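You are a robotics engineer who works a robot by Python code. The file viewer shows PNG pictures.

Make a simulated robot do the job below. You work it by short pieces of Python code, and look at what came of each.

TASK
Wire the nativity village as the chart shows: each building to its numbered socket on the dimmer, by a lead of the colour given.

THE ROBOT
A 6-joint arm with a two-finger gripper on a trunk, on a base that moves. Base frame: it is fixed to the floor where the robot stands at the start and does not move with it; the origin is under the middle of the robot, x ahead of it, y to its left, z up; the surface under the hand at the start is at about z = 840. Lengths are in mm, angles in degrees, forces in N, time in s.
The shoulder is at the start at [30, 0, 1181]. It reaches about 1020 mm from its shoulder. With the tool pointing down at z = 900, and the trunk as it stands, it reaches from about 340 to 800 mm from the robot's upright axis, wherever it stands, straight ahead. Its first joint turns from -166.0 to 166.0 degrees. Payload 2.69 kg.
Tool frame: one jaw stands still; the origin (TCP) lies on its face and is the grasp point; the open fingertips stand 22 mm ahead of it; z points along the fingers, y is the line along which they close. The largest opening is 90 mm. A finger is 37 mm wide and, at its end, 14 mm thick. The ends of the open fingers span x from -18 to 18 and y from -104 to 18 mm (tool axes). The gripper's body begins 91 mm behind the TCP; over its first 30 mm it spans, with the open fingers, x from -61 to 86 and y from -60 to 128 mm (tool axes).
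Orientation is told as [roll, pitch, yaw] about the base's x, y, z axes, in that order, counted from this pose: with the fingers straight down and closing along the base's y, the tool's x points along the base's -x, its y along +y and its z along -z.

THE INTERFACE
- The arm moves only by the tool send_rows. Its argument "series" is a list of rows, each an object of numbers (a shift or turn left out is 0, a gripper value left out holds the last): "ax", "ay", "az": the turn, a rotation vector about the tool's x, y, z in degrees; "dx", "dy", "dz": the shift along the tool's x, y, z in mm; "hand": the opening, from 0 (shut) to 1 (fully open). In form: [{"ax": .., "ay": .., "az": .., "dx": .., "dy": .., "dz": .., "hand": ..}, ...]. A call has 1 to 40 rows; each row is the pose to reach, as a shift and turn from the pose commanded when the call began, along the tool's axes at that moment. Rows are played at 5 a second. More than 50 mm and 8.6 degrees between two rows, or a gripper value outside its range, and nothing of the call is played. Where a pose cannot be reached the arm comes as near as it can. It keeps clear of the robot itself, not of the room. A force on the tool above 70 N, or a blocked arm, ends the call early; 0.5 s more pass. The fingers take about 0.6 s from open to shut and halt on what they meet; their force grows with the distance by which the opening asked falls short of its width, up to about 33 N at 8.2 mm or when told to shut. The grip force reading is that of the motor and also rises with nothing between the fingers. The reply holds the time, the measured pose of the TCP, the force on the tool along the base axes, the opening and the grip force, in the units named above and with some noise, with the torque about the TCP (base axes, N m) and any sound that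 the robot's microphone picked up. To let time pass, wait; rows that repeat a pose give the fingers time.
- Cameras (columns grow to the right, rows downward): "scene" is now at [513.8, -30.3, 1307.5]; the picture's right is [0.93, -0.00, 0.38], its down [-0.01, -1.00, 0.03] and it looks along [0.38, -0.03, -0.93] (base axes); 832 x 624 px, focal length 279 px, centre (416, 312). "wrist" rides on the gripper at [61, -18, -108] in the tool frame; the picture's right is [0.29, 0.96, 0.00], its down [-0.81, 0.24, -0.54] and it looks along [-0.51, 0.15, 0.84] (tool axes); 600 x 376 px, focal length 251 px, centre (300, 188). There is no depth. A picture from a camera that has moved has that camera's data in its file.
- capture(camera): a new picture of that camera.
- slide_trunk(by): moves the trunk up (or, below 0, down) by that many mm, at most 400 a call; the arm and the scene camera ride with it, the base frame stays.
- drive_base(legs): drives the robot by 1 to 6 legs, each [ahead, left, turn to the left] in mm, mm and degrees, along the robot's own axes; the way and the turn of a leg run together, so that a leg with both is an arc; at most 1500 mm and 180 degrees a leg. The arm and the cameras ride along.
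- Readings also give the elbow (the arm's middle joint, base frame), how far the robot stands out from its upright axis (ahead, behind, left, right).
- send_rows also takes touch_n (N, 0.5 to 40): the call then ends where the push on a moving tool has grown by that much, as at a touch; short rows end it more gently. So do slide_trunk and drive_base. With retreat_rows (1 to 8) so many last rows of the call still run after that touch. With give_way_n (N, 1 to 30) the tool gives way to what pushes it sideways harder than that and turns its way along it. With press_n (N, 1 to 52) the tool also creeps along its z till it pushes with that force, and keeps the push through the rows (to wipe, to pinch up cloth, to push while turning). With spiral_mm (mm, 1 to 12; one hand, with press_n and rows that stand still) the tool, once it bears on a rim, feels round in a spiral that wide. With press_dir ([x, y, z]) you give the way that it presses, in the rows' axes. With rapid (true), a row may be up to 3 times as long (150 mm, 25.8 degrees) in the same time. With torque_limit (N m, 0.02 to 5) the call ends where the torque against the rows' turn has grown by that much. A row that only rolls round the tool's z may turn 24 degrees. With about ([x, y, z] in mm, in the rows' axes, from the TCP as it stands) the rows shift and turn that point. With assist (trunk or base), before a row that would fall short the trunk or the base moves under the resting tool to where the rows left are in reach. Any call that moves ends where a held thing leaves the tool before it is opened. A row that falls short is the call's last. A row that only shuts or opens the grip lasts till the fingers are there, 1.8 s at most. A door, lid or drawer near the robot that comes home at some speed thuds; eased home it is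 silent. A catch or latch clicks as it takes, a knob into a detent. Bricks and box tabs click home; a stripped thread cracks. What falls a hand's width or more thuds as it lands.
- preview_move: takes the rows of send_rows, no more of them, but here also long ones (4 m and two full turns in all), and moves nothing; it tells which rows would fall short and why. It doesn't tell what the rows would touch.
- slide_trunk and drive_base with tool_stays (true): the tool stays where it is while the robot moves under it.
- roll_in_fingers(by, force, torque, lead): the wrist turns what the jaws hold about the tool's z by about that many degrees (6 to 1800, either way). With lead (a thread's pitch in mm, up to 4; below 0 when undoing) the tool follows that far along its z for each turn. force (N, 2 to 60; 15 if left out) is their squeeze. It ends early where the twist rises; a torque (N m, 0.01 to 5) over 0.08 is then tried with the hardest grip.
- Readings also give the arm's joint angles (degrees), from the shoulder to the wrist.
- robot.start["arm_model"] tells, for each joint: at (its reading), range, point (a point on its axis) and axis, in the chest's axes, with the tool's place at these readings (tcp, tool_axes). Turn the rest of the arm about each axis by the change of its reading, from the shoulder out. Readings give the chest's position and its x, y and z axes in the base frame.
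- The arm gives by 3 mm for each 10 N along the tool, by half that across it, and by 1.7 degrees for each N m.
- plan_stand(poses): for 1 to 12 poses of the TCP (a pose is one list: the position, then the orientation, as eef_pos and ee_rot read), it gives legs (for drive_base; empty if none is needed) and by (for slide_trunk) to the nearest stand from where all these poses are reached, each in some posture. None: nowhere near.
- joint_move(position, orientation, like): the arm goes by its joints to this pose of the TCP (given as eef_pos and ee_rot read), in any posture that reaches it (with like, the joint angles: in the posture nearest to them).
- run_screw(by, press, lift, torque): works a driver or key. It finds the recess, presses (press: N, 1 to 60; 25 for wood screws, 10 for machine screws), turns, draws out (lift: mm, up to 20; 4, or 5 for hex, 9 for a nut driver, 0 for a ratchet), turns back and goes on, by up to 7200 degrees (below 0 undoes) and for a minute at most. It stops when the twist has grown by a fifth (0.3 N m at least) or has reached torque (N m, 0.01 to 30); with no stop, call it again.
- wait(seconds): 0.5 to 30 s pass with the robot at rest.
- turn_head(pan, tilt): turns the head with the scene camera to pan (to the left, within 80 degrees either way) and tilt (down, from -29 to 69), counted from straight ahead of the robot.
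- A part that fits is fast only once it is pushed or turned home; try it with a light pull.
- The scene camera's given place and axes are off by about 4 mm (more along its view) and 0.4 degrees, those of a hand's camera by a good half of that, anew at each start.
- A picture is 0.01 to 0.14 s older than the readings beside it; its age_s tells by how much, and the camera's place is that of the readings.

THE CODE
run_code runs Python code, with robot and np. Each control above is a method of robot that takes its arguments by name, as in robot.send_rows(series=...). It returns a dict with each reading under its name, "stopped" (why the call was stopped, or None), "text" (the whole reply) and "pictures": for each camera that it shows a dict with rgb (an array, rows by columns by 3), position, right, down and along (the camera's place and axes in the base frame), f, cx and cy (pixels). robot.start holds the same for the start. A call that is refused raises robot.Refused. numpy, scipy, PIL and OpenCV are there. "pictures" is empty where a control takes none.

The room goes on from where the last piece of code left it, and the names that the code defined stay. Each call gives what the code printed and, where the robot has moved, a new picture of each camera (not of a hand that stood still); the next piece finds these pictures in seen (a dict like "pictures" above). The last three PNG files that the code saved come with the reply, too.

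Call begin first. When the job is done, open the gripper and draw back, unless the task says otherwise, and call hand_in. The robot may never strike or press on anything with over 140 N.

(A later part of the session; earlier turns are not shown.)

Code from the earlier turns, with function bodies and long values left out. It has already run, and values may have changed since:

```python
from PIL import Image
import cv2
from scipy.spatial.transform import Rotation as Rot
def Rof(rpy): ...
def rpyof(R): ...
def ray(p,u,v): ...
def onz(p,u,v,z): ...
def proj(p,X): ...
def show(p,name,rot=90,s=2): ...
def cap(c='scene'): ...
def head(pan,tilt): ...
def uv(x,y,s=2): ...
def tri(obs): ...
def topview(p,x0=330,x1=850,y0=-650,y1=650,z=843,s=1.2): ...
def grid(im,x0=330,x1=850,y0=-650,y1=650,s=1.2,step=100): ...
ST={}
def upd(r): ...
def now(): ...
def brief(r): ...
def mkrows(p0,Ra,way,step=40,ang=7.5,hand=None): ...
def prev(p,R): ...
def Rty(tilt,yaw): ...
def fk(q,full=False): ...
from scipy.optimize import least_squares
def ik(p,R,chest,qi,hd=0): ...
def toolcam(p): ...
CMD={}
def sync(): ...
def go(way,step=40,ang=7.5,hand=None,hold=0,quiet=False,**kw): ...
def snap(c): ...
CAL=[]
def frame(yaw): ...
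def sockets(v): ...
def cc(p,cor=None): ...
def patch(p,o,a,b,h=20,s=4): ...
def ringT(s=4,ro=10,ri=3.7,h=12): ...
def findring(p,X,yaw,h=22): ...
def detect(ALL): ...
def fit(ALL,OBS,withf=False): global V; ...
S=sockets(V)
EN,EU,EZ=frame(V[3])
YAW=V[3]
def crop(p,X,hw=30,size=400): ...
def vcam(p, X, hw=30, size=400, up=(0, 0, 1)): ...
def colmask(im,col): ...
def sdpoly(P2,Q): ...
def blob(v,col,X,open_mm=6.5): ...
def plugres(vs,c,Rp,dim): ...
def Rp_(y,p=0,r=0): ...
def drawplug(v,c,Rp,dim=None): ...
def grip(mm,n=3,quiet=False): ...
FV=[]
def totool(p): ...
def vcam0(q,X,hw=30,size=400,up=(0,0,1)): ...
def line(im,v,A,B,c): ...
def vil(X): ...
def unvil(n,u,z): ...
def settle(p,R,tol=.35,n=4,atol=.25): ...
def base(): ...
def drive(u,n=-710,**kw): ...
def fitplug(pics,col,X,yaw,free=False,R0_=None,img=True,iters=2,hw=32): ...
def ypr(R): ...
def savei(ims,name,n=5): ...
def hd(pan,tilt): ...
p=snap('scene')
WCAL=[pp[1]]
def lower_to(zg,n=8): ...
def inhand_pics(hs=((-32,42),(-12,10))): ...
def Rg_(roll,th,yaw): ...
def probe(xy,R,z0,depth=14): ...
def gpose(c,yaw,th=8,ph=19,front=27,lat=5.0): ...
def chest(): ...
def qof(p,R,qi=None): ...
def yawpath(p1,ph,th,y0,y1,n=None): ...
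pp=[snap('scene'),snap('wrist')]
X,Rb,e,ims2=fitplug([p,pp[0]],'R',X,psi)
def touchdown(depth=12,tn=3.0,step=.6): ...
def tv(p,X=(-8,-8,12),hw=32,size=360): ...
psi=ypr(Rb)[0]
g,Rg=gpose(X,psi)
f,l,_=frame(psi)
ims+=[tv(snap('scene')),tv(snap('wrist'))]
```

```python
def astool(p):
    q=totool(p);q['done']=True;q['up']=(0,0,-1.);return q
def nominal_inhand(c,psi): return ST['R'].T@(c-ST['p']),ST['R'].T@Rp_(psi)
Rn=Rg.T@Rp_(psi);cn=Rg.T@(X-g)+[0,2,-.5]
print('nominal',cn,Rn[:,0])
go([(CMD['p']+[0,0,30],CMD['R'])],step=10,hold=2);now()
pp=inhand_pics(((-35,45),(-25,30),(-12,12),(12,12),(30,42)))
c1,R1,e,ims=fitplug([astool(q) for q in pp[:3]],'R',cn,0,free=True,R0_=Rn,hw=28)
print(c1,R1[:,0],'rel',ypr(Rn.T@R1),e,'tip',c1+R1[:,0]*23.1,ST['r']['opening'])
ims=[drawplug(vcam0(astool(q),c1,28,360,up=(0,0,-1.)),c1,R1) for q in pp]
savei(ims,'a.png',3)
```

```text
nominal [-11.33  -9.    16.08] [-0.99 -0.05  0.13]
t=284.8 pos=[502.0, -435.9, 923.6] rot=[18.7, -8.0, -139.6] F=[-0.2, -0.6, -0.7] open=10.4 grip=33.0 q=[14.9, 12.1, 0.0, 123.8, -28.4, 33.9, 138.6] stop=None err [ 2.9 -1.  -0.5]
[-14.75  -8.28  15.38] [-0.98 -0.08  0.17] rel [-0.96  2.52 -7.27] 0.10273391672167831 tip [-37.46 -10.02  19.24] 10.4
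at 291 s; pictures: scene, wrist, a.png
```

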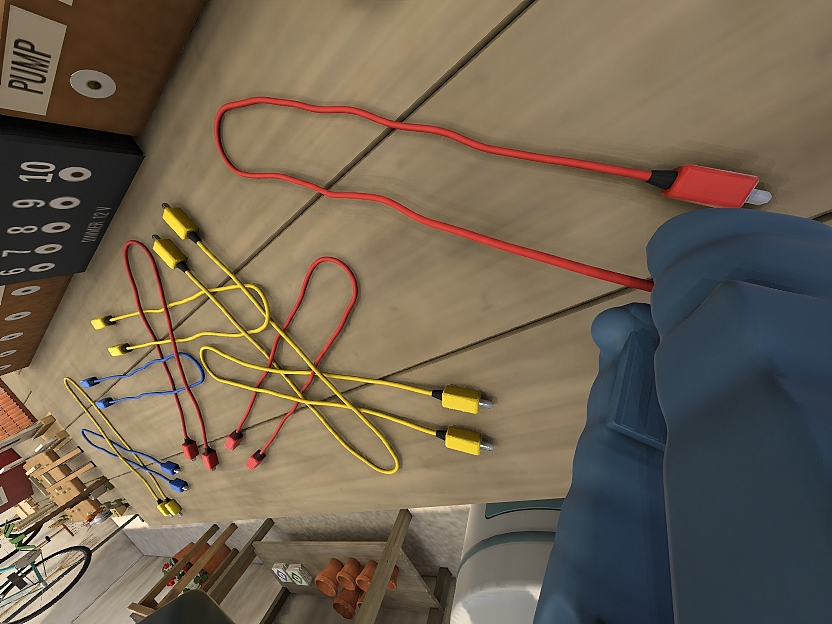

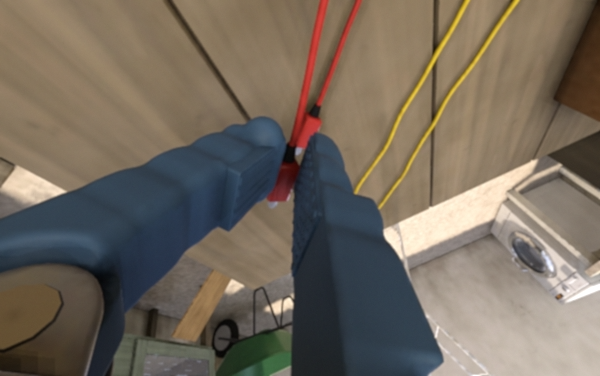

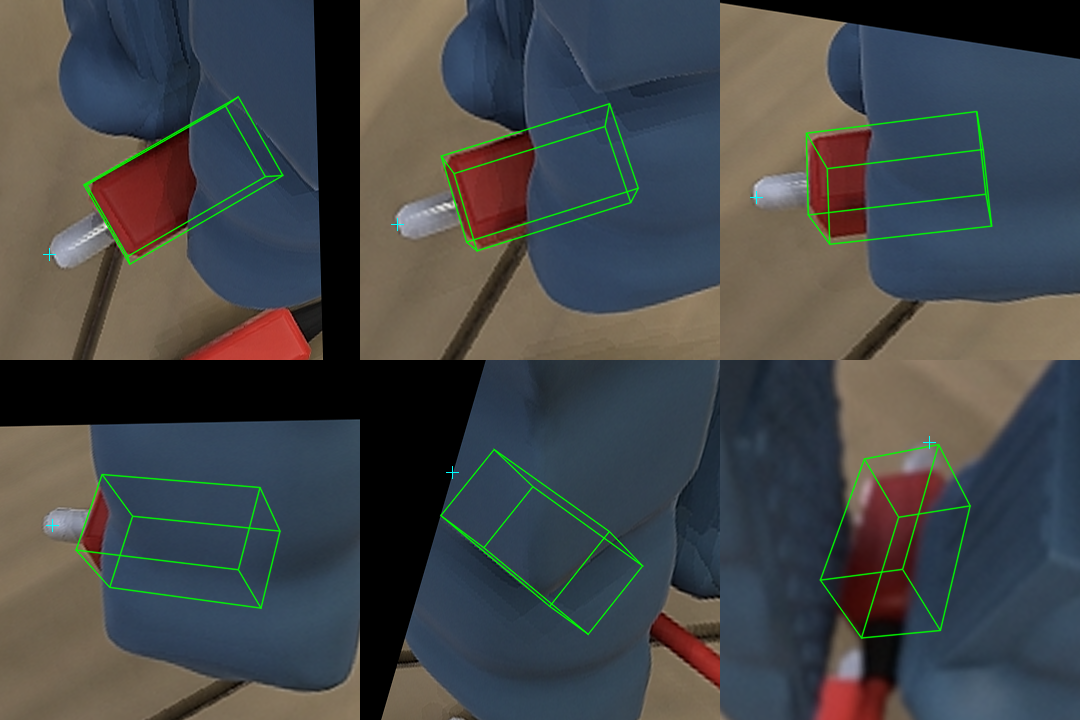

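```python
vv=[vcam0(astool(q),c1,28,360,up=(0,0,-1.)) for q in pp]
ball,e=tri([(vv[0],(65,252)),(vv[1],(52,223)),(vv[2],(47,194)),(vv[3],(57,164))]);print(ball,e,'fit says',c1+R1[:,0]*20.3)
def solveR(a,ph,up=0):
    d=EN*np.cos(np.radians(up))+EZ*np.sin(np.radians(up))
    s=least_squares(lambda x:Rg_(ph,x[0],x[1])@a-d,[8,YAW]);return Rg_(ph,*s.x),s.x
H=dict(a=Rn[:,0]*.5+R1[:,0]*.5);H['a']/=np.linalg.norm(H['a']);H['tip']=ball+H['a']*2.8
Ri,x=solveR(H['a'],10);print(H,x)
def ppos(k,gap,R,off=0): return S[k]+off-EN*gap-R@H['tip']
hd(10,20)
go(yawpath((600,-400,930),19,8,psi,x[1]),step=25,ang=6)
go([(ppos('KILN',45,Ri)+[0,0,10],Ri),(ppos('KILN',30,Ri),Ri)],step=20,hold=2);r=now()
def nmax(): 
    r=ST['r'];return vil(np.r_[base()[:2],0])[0]+r['stands out'][0]
def tipv(): return vil(ST['p']+ST['R']@H['tip'])
print('hand front n',nmax(),'tip',tipv(),'socket',vil(S['KILN']))
hd(-10,25);print(nmax())
pp2=[snap('scene'),snap('wrist')];WCAL.append(pp2[1])
for q in pp2:
    fr=findring(cc(q),S['KILN'],YAW);print(fr and (vil(fr[0])-vil(S['KILN']),fr[1]))
savei([tv(q,H['tip'],40) for q in pp2],'a.png')
```

```text
[-35.48  -8.02  16.92] [array([0.6, 0.3]), array([-0.7, -0.6]), array([-0.1,  0.1]), array([0.2, 0.2])] fit says [-34.71  -9.8   18.77]
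{'a': array([-0.99, -0.06,  0.15]), 'tip': array([-38.25,  -8.19,  17.34])} [ 9.07 -5.28]
t=298.0 pos=[599.9, -401.4, 932.4] rot=[19.0, -8.2, -4.9] F=[-0.1, -0.9, 0.1] open=10.4 grip=32.9 q=[22.9, 26.5, 0.0, 99.8, 24.7, 57.1, -40.8] stop=None err [-0.1 -1.4  2.4]
t=299.7 pos=[689.3, -392.1, 893.3] rot=[10.0, -9.4, -4.9] F=[-0.1, 0.2, -0.3] open=10.4 grip=33.5 q=[15.0, 35.6, 0.0, 89.1, 16.1, 50.3, -27.9] stop=None err [-1.55 -0.95  1.41]
hand front n -33.8872069684528 tip [ -21.2  -321.35  880.92] socket [   9.94 -320.41  879.65]
-25.8872069684528
(array([ 0.  ,  0.17, -0.23]), np.float32(0.8104181))
(array([ 0.  ,  0.51, -0.37]), np.float32(0.8411076))
at 301 s; pictures: scene, wrist, a.png
```

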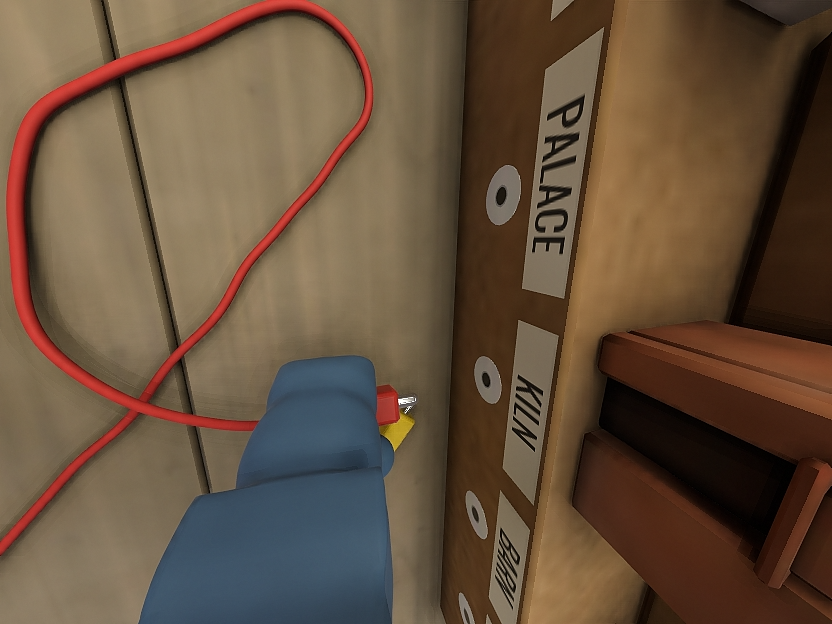

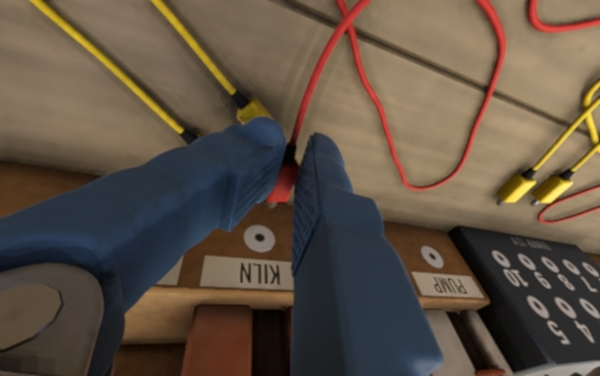

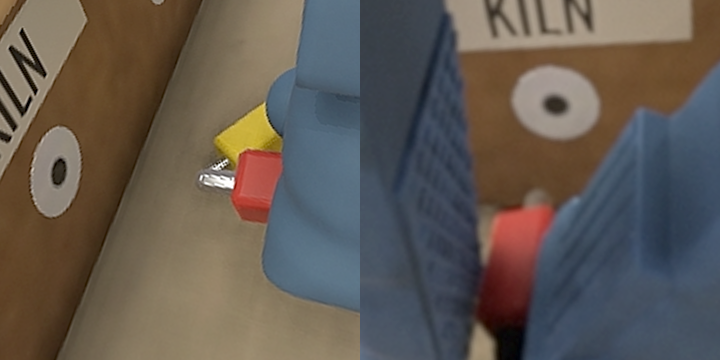

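```python
def tiperr(k): return tipv()-vil(S[k])
def align(k,gap,tol=.5,n=6):
    for i in range(n):
        now();e=tiperr(k)
        if max(abs(e[1]),abs(e[2]))<tol and abs(e[0]+gap)<2: break
        d=-(EN*(e[0]+gap)*(abs(e[0]+gap)>1.5)+EU*e[1]+EZ*e[2])*(1 if i==0 else .7)
        go([(CMD['p']+d,CMD['R'])],hold=1,quiet=True,step=10)
    else: now()
    return tiperr(k)
def Fv(r): F=np.array(r['force']);return np.array([F@EN,F@EU,F[2]])
def push(dist,tn,step=.7):
    rows=mkrows(CMD['p'],CMD['R'],[(CMD['p']+EN*dist,CMD['R'])],step=step)
    r=upd(robot.send_rows(series=rows,touch_n=tn));t=r['text'];st=r['stopped']
    snd=[x for x in t.split('\n') if 'sound' in x or 'click' in x or 'heard' in x]
    if st: sync()
    else: CMD['p']=CMD['p']+EN*dist
    r=now();return st is not None,Fv(r),snd
hd(5,25);print(nmax()-tipv()[0])
go([(CMD['p']+EN*24,CMD['R'])],step=8,hold=1,quiet=True)
print(align('KILN',4))
q=snap('scene');ims=[tv(q,H['tip'],22)];v=vcam0(totool(q),H['tip'],22,360,up=(0,0,-1));print(proj(v,H['tip']))
print(push(13,4),tiperr('KILN'));print(ST['r']['text'])
ims+=[tv(snap('scene'),H['tip'],22),tv(snap('wrist'),H['tip'],22)];savei(ims,'a.png')
```

```text
-12.690390044319692
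[-3.08  1.19 -0.23]
[180. 180.]
(True, array([-0.92,  3.31,  2.  ]), []) [4.2  2.11 0.93]
time: 315.0
eef_pos: [724.9, -393.7, 892.6]
ee_rot: [10.1, -9.4, -4.8]
force: [-0.5, 3.4, 2.0]
mean force: [-0.28, 3.05, 1.23]
torque: [0.05, -0.01, 0.12]
opening: 10.4
finger_force: 33.2
joint angles: [14.2, 40.2, 0.0, 80.9, 15.5, 53.6, -26.2]
elbow: [362.0, -308.1, 1287.4]
trunk travel left (down, up): [-71.0, 469.0]
robot x, y, heading: [57.0, -198.4, -7.0]
stands out: [716.0, 270.0, 270.0, 270.0]
chest position: [63.4, -198.6, 1002.3]
chest axes: [[0.9922, -0.1245, -0.0034], [0.1245, 0.9922, 0.0003], [0.0033, -0.0007, 1.0]]
head pan, tilt: [5.0, 25.1]
at 315 s; pictures: scene, wrist, a.png
```

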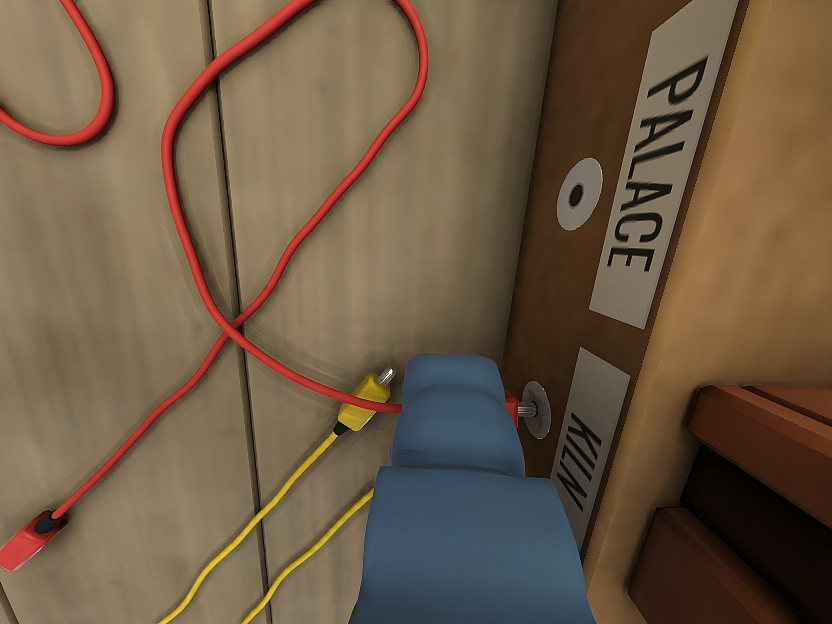

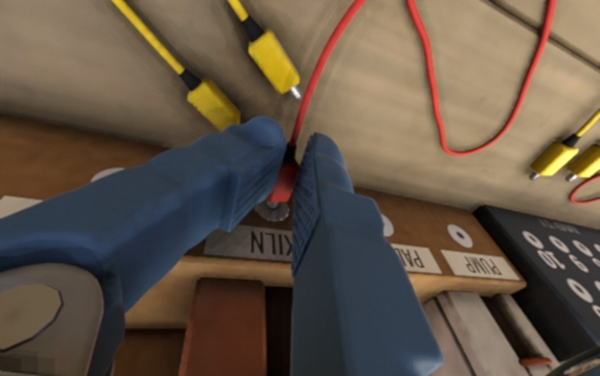

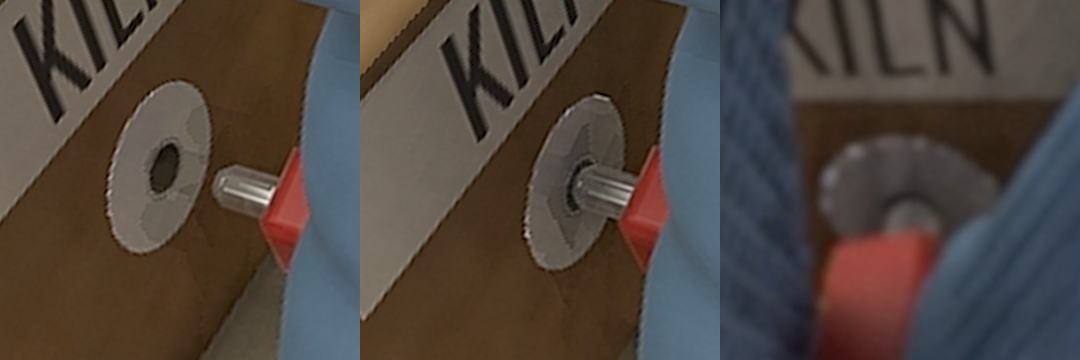

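```python
go([(CMD['p']-EN*10,CMD['R']),(CMD['p']-EN*70,CMD['R'])],step=10,hold=2);now()
pp3=inhand_pics(((-35,45),(-25,30),(-12,12),(12,12)))
for a,b in zip(pp[:4],pp3[:4]): print(totool(a)['position'],totool(b)['position'],a['head'],b['head'])
print(totool(q)['position'],totool(pp2[0])['position'])
savei([tv(a,H['tip']+[8,0,0],22,320) for a in pp[:4]+[pp[5]]+pp3],'a.png',5)
```

```text
t=317.3 pos=[655.3, -386.8, 890.6] rot=[10.0, -9.3, -5.0] F=[-0.1, 0.0, -0.6] open=10.4 grip=32.4 q=[16.0, 31.8, 0.0, 96.5, 17.1, 47.1, -30.2] stop=None err [-0.15 -1.96 -2.  ]
[-48.02  42.74 -97.77] [-46.66  42.96 -97.89] [-34.9, 45.0] [-35.0, 45.0]
[-40.04  65.31 -82.33] [-38.47  65.4  -82.37] [-25.0, 30.0] [-25.0, 30.0]
[-21.17  94.49 -72.71] [-19.8   94.55 -72.8 ] [-12.0, 12.0] [-12.0, 12.0]
[ 17.31  94.45 -72.42] [ 19.11  94.52 -72.44] [11.9, 11.9] [12.1, 12.0]
[  7.55  73.38 -71.45] [-17.11  74.78 -73.31]
at 323 s; pictures: scene, wrist, a.png
```

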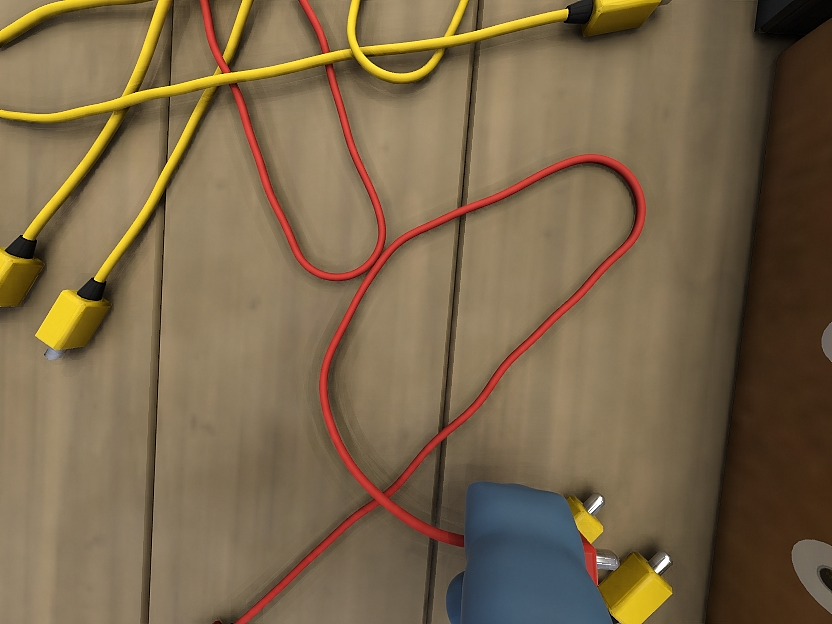

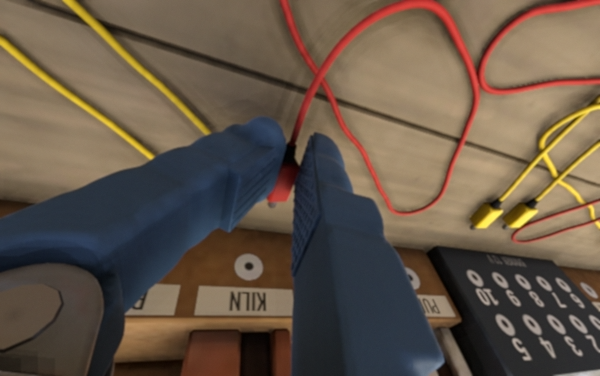

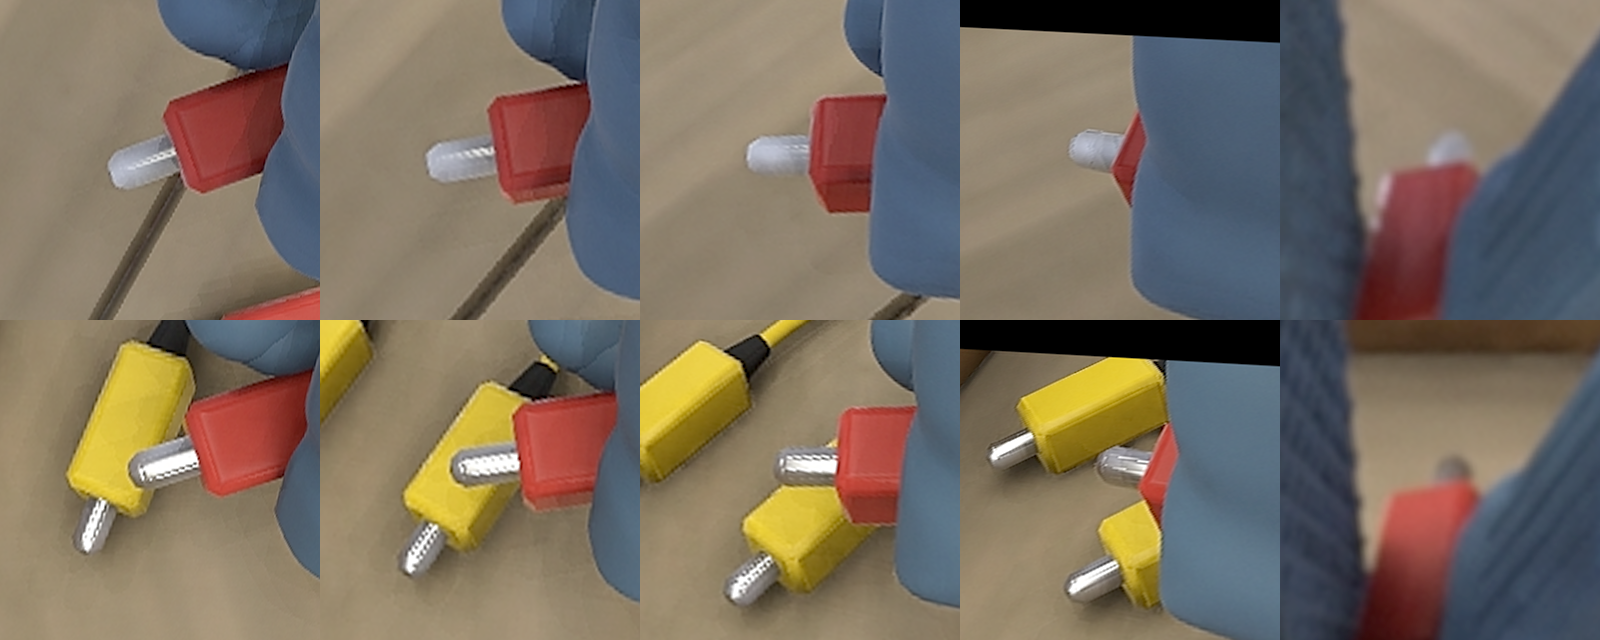

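```python
def rawtool(p):
    B=Rot.from_matrix(np.stack([p['right'],p['down'],p['along']],1)).as_matrix()
    return p['tR'].T@(np.array(p['position'])-p['tp']),p['tR'].T@B
for a,b in list(zip(pp[:4],pp3[:4]))+[(pp[5],pp3[4])]:
    (pa,Ba),(pb,Bb)=rawtool(a),rawtool(b)
    print(pa,pb-pa,np.degrees(Rot.from_matrix(Bb@Ba.T).as_rotvec()))
W=[c for c in CAL if c['cam']=='wrist']+WCAL+[pp[5],pp3[4]]
B0=rawtool(W[0])[1]
for w_ in W:
    a,B=rawtool(w_);print(rpyof(w_['tR']),a,np.degrees(Rot.from_matrix(B@B0.T).as_rotvec()))
# is the finger at the same pixels?
for a,b in zip(pp[:4],pp3[:4]):
    ims=[]
Image.fromarray(np.hstack([pp[1]['rgb'][250:550,150:450],pp3[1]['rgb'][250:550,150:450],pp[1]['rgb'][250:550,150:450]//2+pp3[1]['rgb'][250:550,150:450]//2])).resize((1800,600)).save('a.png')
```

```text
[-48.07  42.28 -96.26] [ 1.36  0.22 -0.12] [-0.03 -0.09  0.04]
[-39.86  65.19 -80.76] [ 1.57  0.09 -0.04] [0.01 0.04 0.06]
[-20.64  94.79 -71.25] [ 1.37  0.06 -0.09] [ 0.06 -0.07  0.07]
[ 18.39  94.75 -71.3 ] [ 1.8   0.07 -0.02] [0.06 0.16 0.05]
[  60.49  -18.69 -109.01] [-0.19 -0.16  0.9 ] [-0.04 -0.05  0.05]
[  0.  -28.5  -6.7] [  60.41  -18.09 -107.33] [0. 0. 0.]
[  0.  -30.1  -6.9] [  59.84  -18.71 -108.78] [-0.16 -0.1  -0.09]
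[ -0.2 -30.1  -6.8] [  59.24  -17.63 -107.1 ] [-0.03 -0.18 -0.04]
[ -0.  -25.1 -30.3] [  59.6   -16.99 -107.65] [-0.18 -0.09 -0.08]
[ -0.6 -30.6  20.4] [  61.88  -18.01 -108.1 ] [-0.14  0.07 -0.05]
[ -0.5 -40.1  -6.8] [  60.78  -19.28 -107.5 ] [-0.13 -0.15 -0.02]
[  0.1 -14.9  46.3] [  60.95  -17.87 -107.31] [-0.01 -0.02  0.1 ]
[  19.1   -8.  -139. ] [  61.71  -18.1  -107.24] [-0.14 -0.01 -0.02]
[10.  -9.3 -4.9] [  59.78  -17.3  -108.68] [-0.08 -0.02  0.02]
[  18.7   -8.  -139.6] [  60.49  -18.69 -109.01] [-0.03 -0.03  0.06]
[10.  -9.3 -4.9] [  60.3   -18.86 -108.12] [-0.07 -0.08  0.11]
at 323 s; pictures: a.png
```

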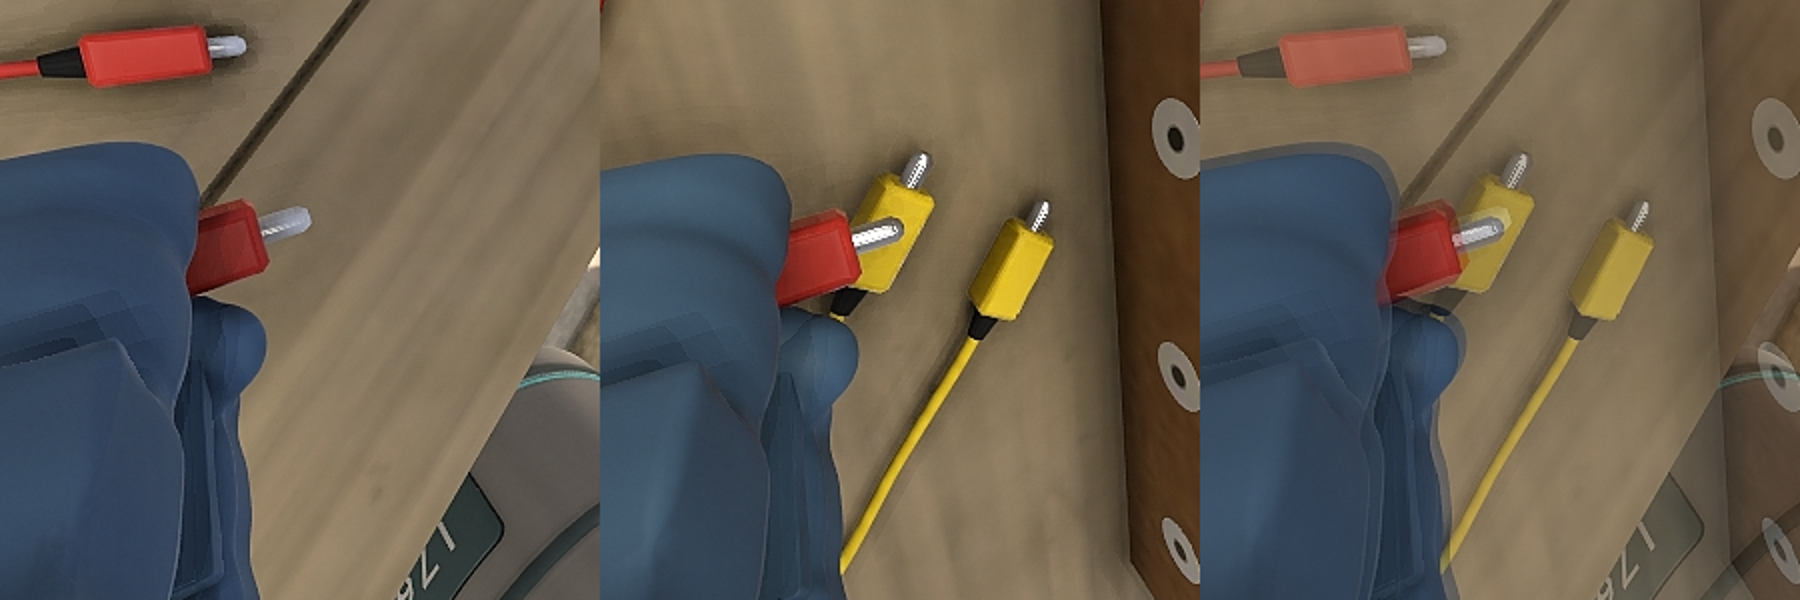

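```python
vv=[vcam0(totool(a),H['tip']+[8,0,0],22,320,up=(0,0,-1)) for a in pp3[:4]]
ball,e=tri([(vv[0],(148,151)),(vv[1],(150,147)),(vv[2],(153,145)),(vv[3],(156,145))]);print(ball,e)
c1,R1,e,ims=fitplug([astool(q) for q in pp3[:3]],'R',ball-H['a']*20.3,0,free=True,R0_=Rn,hw=28)
print(c1,R1[:,0],ypr(Rn.T@R1),e,'ball by fit',c1+R1[:,0]*20.3)
H['tip']=ball+H['a']*2.8
hd(5,25)
go([(ppos('KILN',6,Ri),Ri)],step=15,hold=2,quiet=True)
print(align('KILN',4))
q=snap('scene');ims=[tv(q,H['tip'],22)]
print(push(13,4),tiperr('KILN'))
ims+=[tv(snap('scene'),H['tip'],22),tv(snap('wrist'),H['tip'],22)];savei(ims,'a.png')
```

```text
[-31.47  -9.46  15.94] [array([ 0.6, -0.9]), array([0.1, 0.3]), array([-0.9,  0.7]), array([ 0. , -0.5])]
[-11.51  -9.63  14.53] [-0.98 -0.08  0.17] [-1.19  2.77 -8.94] 0.08203013149726068 ball by fit [-31.45 -11.27  17.98]
[-2.5  -0.49  0.  ]
(True, array([ 2.43,  1.52, -1.6 ]), []) [ 3.6   0.24 -0.41]
at 334 s; pictures: scene, wrist, a.png
```

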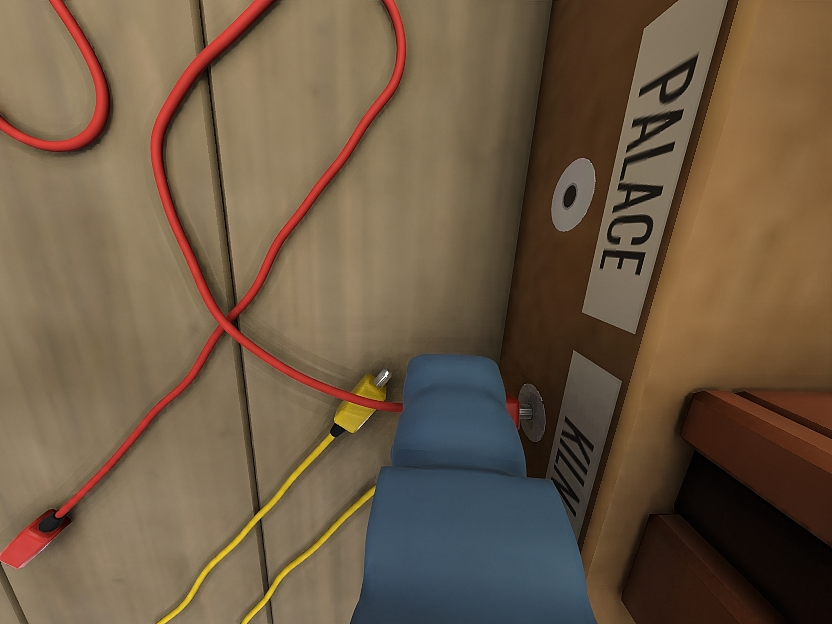

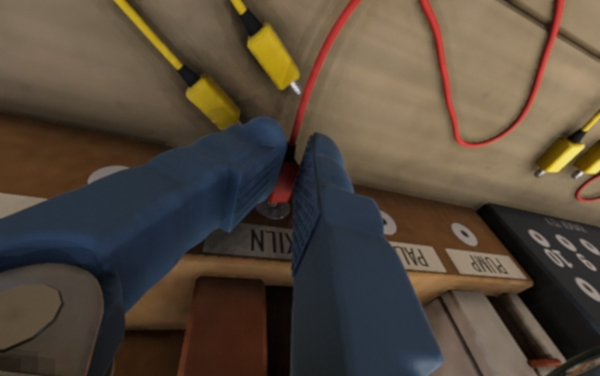

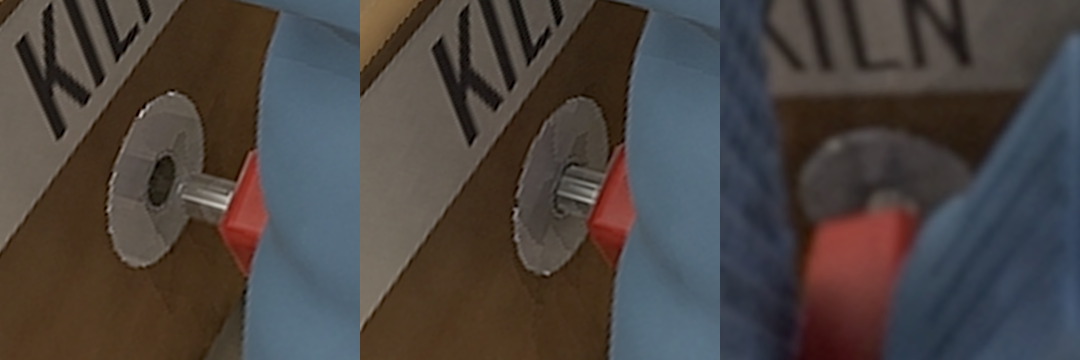

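```python
def snd(r): return [x for x in r['text'].split('\n') if not any(x.startswith(k) for k in ('time','eef','ee_','force','mean','torque','opening','finger','joint','elbow','trunk','robot x','stands','chest','head'))]
for i in range(8):
    r=go([(CMD['p']+EN*1.3,CMD['R'])],step=.7,hold=2,quiet=True);print(tiperr('KILN'),Fv(r),r['torque'],r['opening'],snd(r))
    if Fv(r)[0]<-14: break
ims=[tv(snap('scene'),H['tip'],22),tv(snap('wrist'),H['tip'],22)];savei(ims,'a.png')
```

```text
[ 3.48  0.23 -0.47] [ 1.4   2.49 -1.7 ] [0.03, 0.06, 0.09] 10.2 []
[ 3.79  0.17 -0.37] [-6.42  2.11  1.9 ] [-0.01, 0.04, 0.08] 10.2 []
[ 3.42 -1.15  0.09] [-6.85  1.55  0.8 ] [0.01, 0.11, 0.03] 10.2 []
[ 4.04 -0.05  0.31] [-10.42  -0.51   0.5 ] [-0.02, 0.1, -0.08] 10.2 []
[ 7.57 -0.11  0.11] [-9.17 -0.05  0.5 ] [0.04, 0.1, -0.05] 10.2 []
[ 7.7  -0.07  0.01] [-9.53  2.02  1.6 ] [0.03, 0.08, 0.0] 10.2 []
[ 9.66 -0.43  1.31] [-10.09   2.46   2.7 ] [0.04, 0.14, 0.02] 10.2 ['heard: snap']
[ 9.8  -0.47  1.26] [-15.06   1.93   2.6 ] [0.08, 0.21, -0.05] 10.2 []
at 342 s; pictures: scene, wrist, a.png
```

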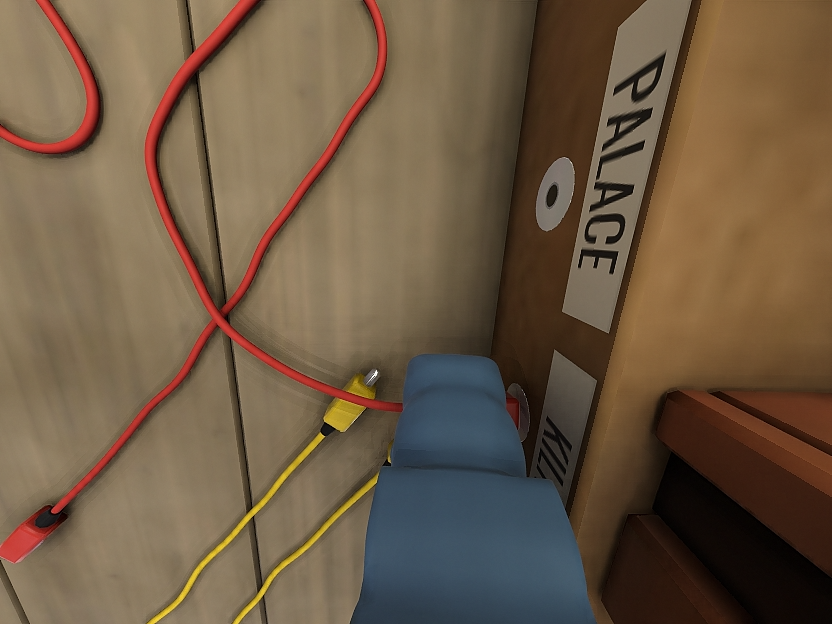

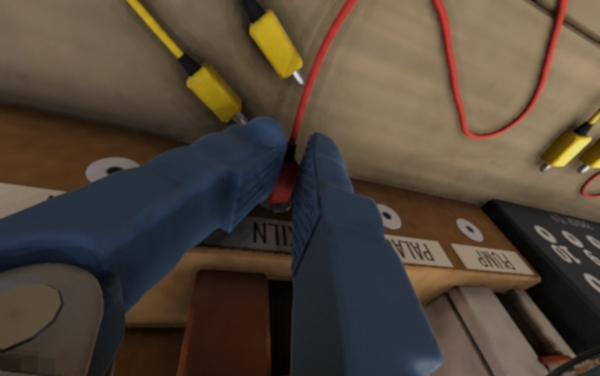

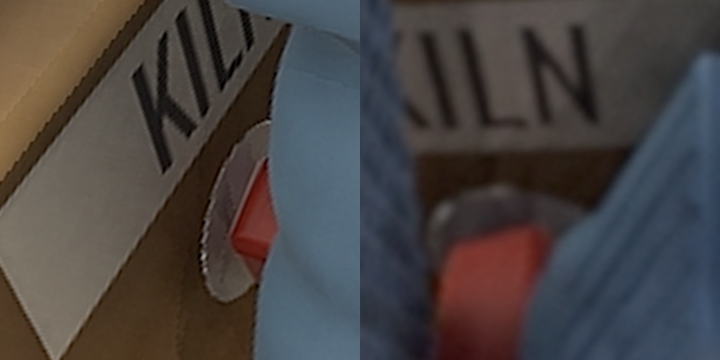

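```python
def unload(k):
    for i in range(4):
        r=now();F=Fv(r)
        if abs(F[0])<3.5 and np.abs(F[1:]).max()<4: break
        d=(EN*F[0]+EU*F[1]*.7+EZ*F[2]*1.2)*.13
        go([(CMD['p']+d,CMD['R'])],hold=1,quiet=True)
    return tiperr(k),Fv(now())
def release(op=17,up=45,back=25):
    grip(op,3,quiet=True)
    Rc=CMD['R'];p0=CMD['p'].copy();y=Rc[:,1];z=Rc[:,2]
    p1=p0+y*2.0-EN*2;p2=p1-z*12+EZ*12-EN*3
    r=go([(p1,Rc),(p2,Rc),(p2+EZ*(up-24)-EN*back,Rc)],step=7,hold=1,quiet=True)
    return snd(r),Fv(r)
print(unload('KILN'))
print(release())
go([(CMD['p']-EN*30+EZ*20,CMD['R'])],hold=1,quiet=True);hd(0,15);now()
q=snap('scene');w=snap('wrist');WCAL.append(w)
Xs=S['KILN']-EN*13
savei([vcam(q,Xs,35,400)['rgb'],vcam(w,Xs,35,400)['rgb']],'a.png')
```

```text
(array([ 9.71, -0.32,  1.38]), array([ 0.78, -1.41,  0.9 ]))
([], array([ 0.33,  0.55, -0.6 ]))
at 352 s; pictures: scene, wrist, a.png
```

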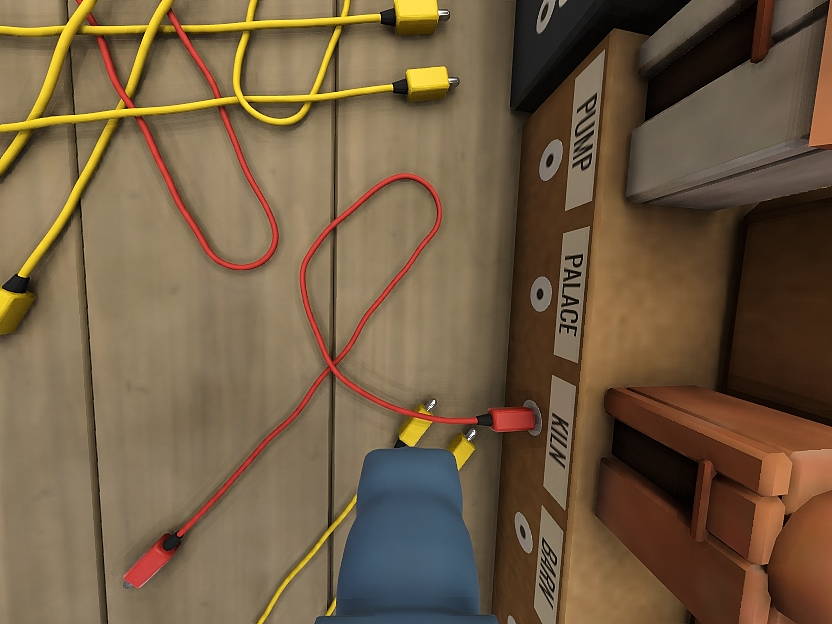

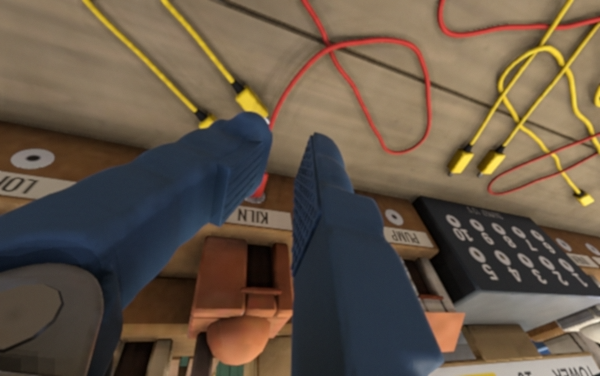

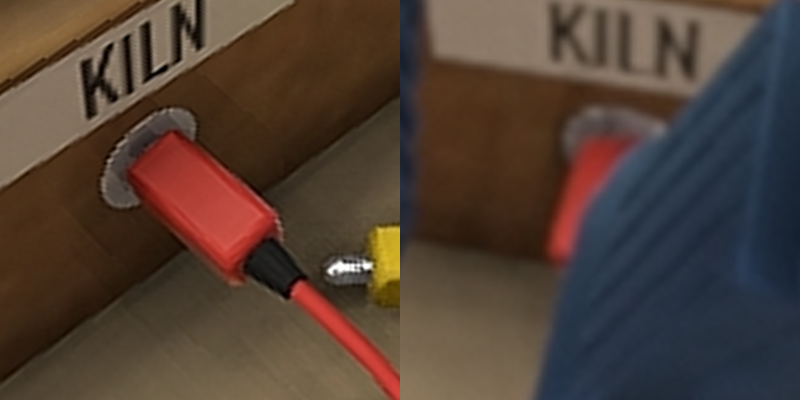

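```python
go([((520,-330,1020),Rg_(10,5,YAW))],quiet=True)
YC=[];cur=YAW
for yw in (-7,-70,-135,-40,30,85,130):
    go(yawpath((520,-330,1020),10,5,cur,yw),hold=2,quiet=True);cur=yw;now()
    o=[]
    for h in ((-22,28),(12,10)) if len(YC)%2==0 else ((12,10),(-22,28)):
        hd(*h);o.append(snap('scene'))
    o.sort(key=lambda p:p['head'][0]);o.append(snap('wrist'));YC.append(o)
go(yawpath((520,-330,1020),10,5,cur,YAW),hold=1,quiet=True)
def fmask(im):
    f=im.astype('f4');return np.clip(((f[...,2]-f[...,0])/(f.sum(2)+20)-.0)/.08,0,1)
ims=[]
for j in (0,1):
    for o in YC: ims.append(tv(o[j],(0,3,14),30,240))
savei(ims,'a.png',7)
```

```text
at 389 s; pictures: scene, wrist, a.png
```

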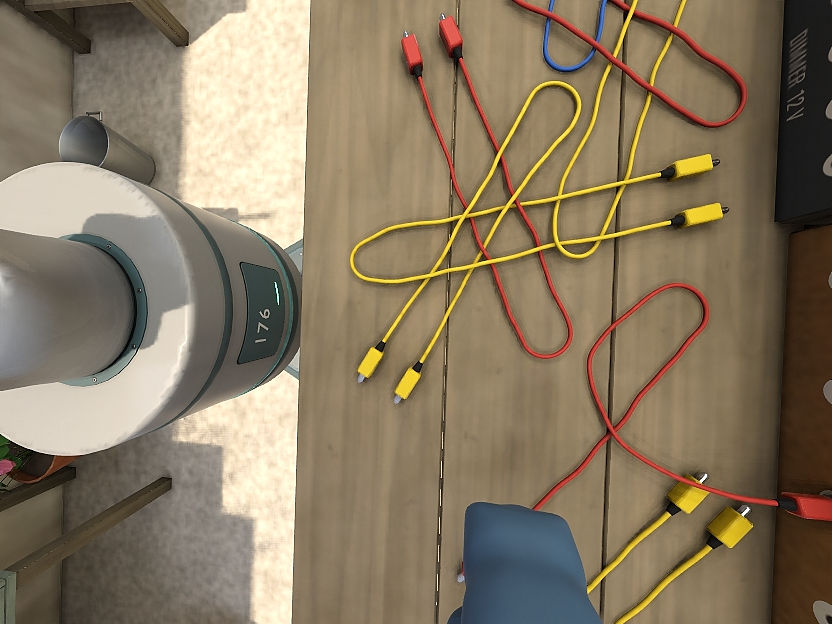

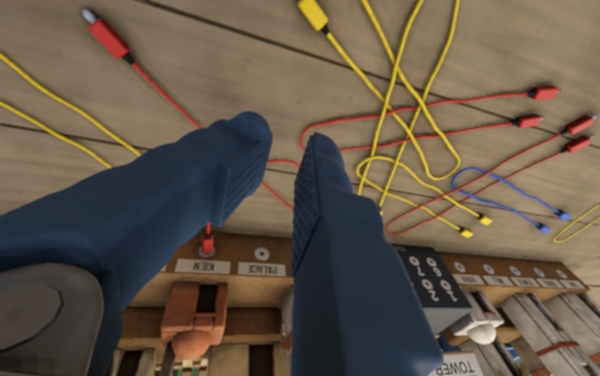

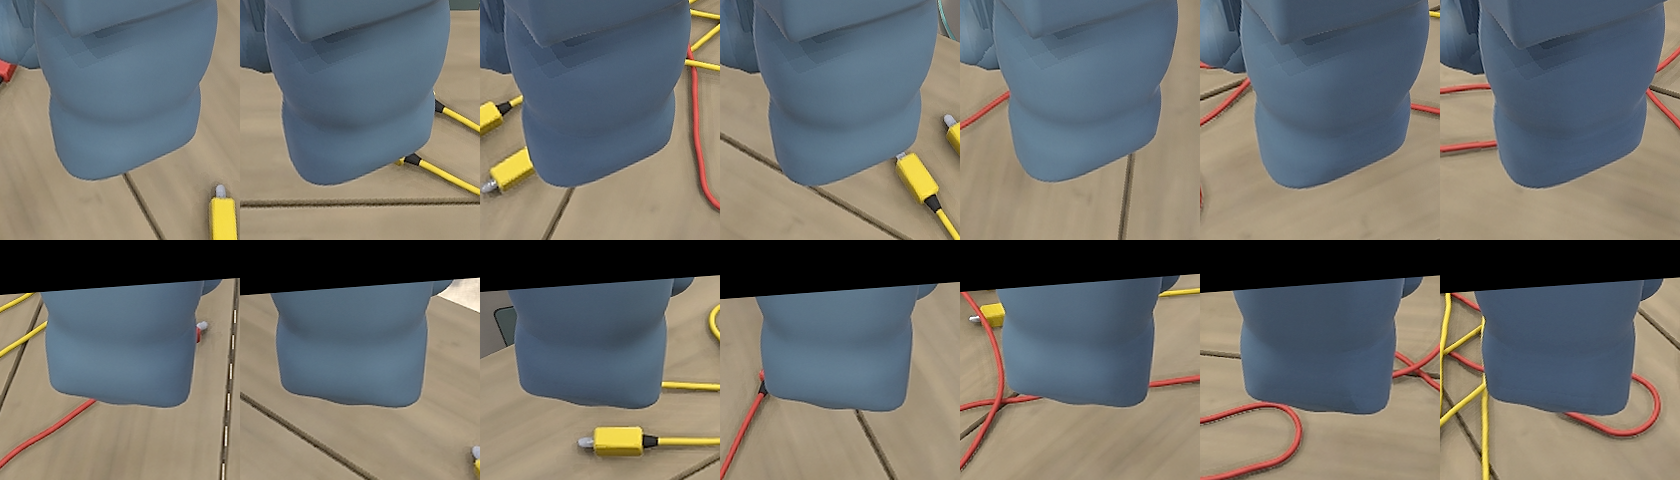

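```python
FT=np.array([0,5,16.])
def fview(p,hw=26,size=208):
    v=vcam0(totool(p),FT,hw,size,up=(0,0,-1));m=cv2.GaussianBlur(fmask(v['rgb']),(0,0),1.5);v['m']=m;return v
def fshift(v,ref):
    T=ref['m'][75:180,20:188];m=cv2.matchTemplate(v['m'],T,cv2.TM_SQDIFF);i,j=np.unravel_index(m.argmin(),m.shape)
    i=min(max(i,1),m.shape[0]-2);j=min(max(j,1),m.shape[1]-2)
    di=.5*(m[i-1,j]-m[i+1,j])/(m[i-1,j]-2*m[i,j]+m[i+1,j]);dj=.5*(m[i,j-1]-m[i,j+1])/(m[i,j-1]-2*m[i,j]+m[i,j+1])
    return np.array([j+dj-20,i+di-75])/4
REF=[fview(YC[0][0]),fview(YC[0][1])]
A_=[];b_=[]
for o in YC:
    s_=[fshift(fview(o[j]),REF[j]) for j in (0,1)]
    M=np.array([REF[0]['right'],REF[0]['down'],REF[1]['right'],REF[1]['down']])
    d3=np.linalg.lstsq(M,np.concatenate(s_),rcond=None)[0]
    print(rpyof(o[0]['tR'])[2].round(),*s_,'3d',d3,'rawcam',rawtool(o[0])[0],rawtool(o[1])[0],'w',rawtool(o[2])[0])
    A_.append(np.c_[M@o[0]['tR'].T[:,:2],np.eye(4)]);b_.append(np.concatenate(s_))
A_=np.vstack(A_);b_=np.concatenate(b_);x=np.linalg.lstsq(A_,b_,rcond=None)[0];print(x,(A_@x-b_).reshape(-1,4))
```

```text
-7.0 [0. 0.] [0. 0.] 3d [-0.  0.  0.] rawcam [-34.46  68.6  -76.92] [ 19.91  98.01 -70.5 ] w [  59.74  -19.92 -107.36]
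-70.0 [-1.64  1.3 ] [-2.25 -0.  ] 3d [-2.21  0.63 -0.08] rawcam [-35.1   69.21 -77.09] [ 19.04  98.71 -70.55] w [  59.36  -16.93 -107.43]
-135.0 [-1.64  1.73] [-2.54  0.28] 3d [-2.43  1.04 -0.01] rawcam [-34.71  68.29 -77.57] [ 19.31  97.82 -70.98] w [  60.89  -19.77 -107.8 ]
-40.0 [0.02 1.46] [-1.12  1.1 ] 3d [-0.81  1.51  0.23] rawcam [-34.44  70.25 -76.5 ] [ 19.5   99.69 -70.12] w [  60.36  -17.14 -107.63]
30.0 [-0.14  0.45] [-0.69 -0.05] 3d [-0.58  0.79 -0.61] rawcam [-35.49  68.78 -77.51] [ 18.57  98.29 -71.  ] w [  58.37  -20.28 -107.99]
85.0 [1.69 2.19] [-0.64  1.76] 3d [-0.    3.56 -0.69] rawcam [-34.63  70.64 -78.69] [ 19.29 100.05 -72.  ] w [  60.26  -17.33 -109.16]
130.0 [1.24 2.09] [-0.52  1.95] 3d [-0.02  2.65  0.31] rawcam [-34.    68.73 -77.11] [ 19.7   98.36 -70.55] w [  60.85  -20.11 -108.43]
[-0.65 -1.01 -0.06  1.58 -1.29  0.91] [[-0.11  0.51 -0.57  0.11]
 [ 0.49 -0.17  0.43  0.11]
 [ 0.66  0.54  0.05  0.73]
 [-0.77 -0.76 -0.08 -1.13]
 [ 0.76  0.25  0.55  0.62]
 [-0.56 -0.61  0.28 -0.33]
 [-0.46  0.25 -0.65 -0.11]]
at 389 s; pictures: none, as the robot has not moved
```

```python
HP=[c for c in CAL if c['cam']=='scene']+FV[:6]+pp[:5]+pp3[:4]+[o[j] for o in YC for j in (0,1)]
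def angs(p):
    a=p['tR'].T@np.array(p['along']);return np.arctan2(a[0],a[2]),np.arcsin(-a[1])
def Kf(x,pan,tilt):
    return np.array([x[0],x[1],x[2]])+Rot.from_euler('y',pan).apply(np.array([x[3],0,x[4]])+Rot.from_euler('x',tilt).apply([0,x[5],x[6]]))
def hang(p): return np.radians(p['head'])
grp={};gi=[]
for p in HP:
    k=tuple(np.round(p['tp']/4))+tuple(np.round(rpyof(p['tR'])/3));gi.append(grp.setdefault(k,len(grp)))
def f(x):
    d=x[7:].reshape(-1,3)
    return np.r_[np.concatenate([rawtool(p)[0]-Kf(x,*angs(p))-d[g] for p,g in zip(HP,gi)]),d.ravel()*.1]
s=least_squares(f,np.r_[0,90,-165,0,0,25,90,np.zeros(3*len(grp))]);KX=s.x[:7];print(KX,np.std(s.fun[:3*len(HP)]),s.x[7:].reshape(-1,3).std(0))
DW=np.zeros(3)
def tcpof(p): return np.array(p['position'])-p['tR']@Kf(KX,*angs(p))+DW
for o in YC:
    for j in (0,1): o[j]['tp']=tcpof(o[j])
def solveD():
    REF=[fview(YC[0][0]),fview(YC[0][1])];A_=[];b_=[]
    for o in YC:
        s_=[fshift(fview(o[j]),REF[j]) for j in (0,1)]
        M=np.array([REF[0]['right'],REF[0]['down'],REF[1]['right'],REF[1]['down']])
        A_.append(np.c_[M@o[0]['tR'].T[:,:2],np.eye(4)]);b_.append(np.concatenate(s_))
    A_=np.vstack(A_);b_=np.concatenate(b_);x=np.linalg.lstsq(A_,b_,rcond=None)[0];print(x,np.std(A_@x-b_));return x
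x=solveD();DW=np.r_[x[:2],0]
for o in YC:
    for j in (0,1): o[j]['tp']=tcpof(o[j])
x=solveD()
for P_,vvs,ob in ((pp,[vcam0(totool(q),np.array([-14.75,-8.28,15.38]),28,360,up=(0,0,-1.)) for q in pp[:4]],[(65,252),(52,223),(47,194),(57,164)]),(pp3,vv,[(148,151),(150,147),(153,145),(156,145)])):
    b,_=tri(list(zip(vvs,ob)));dd=np.mean([q['tR'].T@(q['tp']-tcpof(q)) for q in P_[:4]],0);print('ball',b,'->',b+dd)
```

```text
[  -0.14   90.1  -162.96    0.01    0.08   24.98   91.17] 0.04300513735438677 [0.52 0.77 0.63]
[-0.81 -1.13  0.15  1.31 -0.81  0.69] 0.13941960740162984
[ 0.06  0.07  0.17 -0.03  0.1  -0.28] 0.1404405092381068
ball [-35.48  -8.02  16.93] -> [-33.21  -7.34  17.37]
ball [-31.47  -9.46  15.94] -> [-32.7   -7.53  17.04]
at 389 s; pictures: none, as the robot has not moved
```

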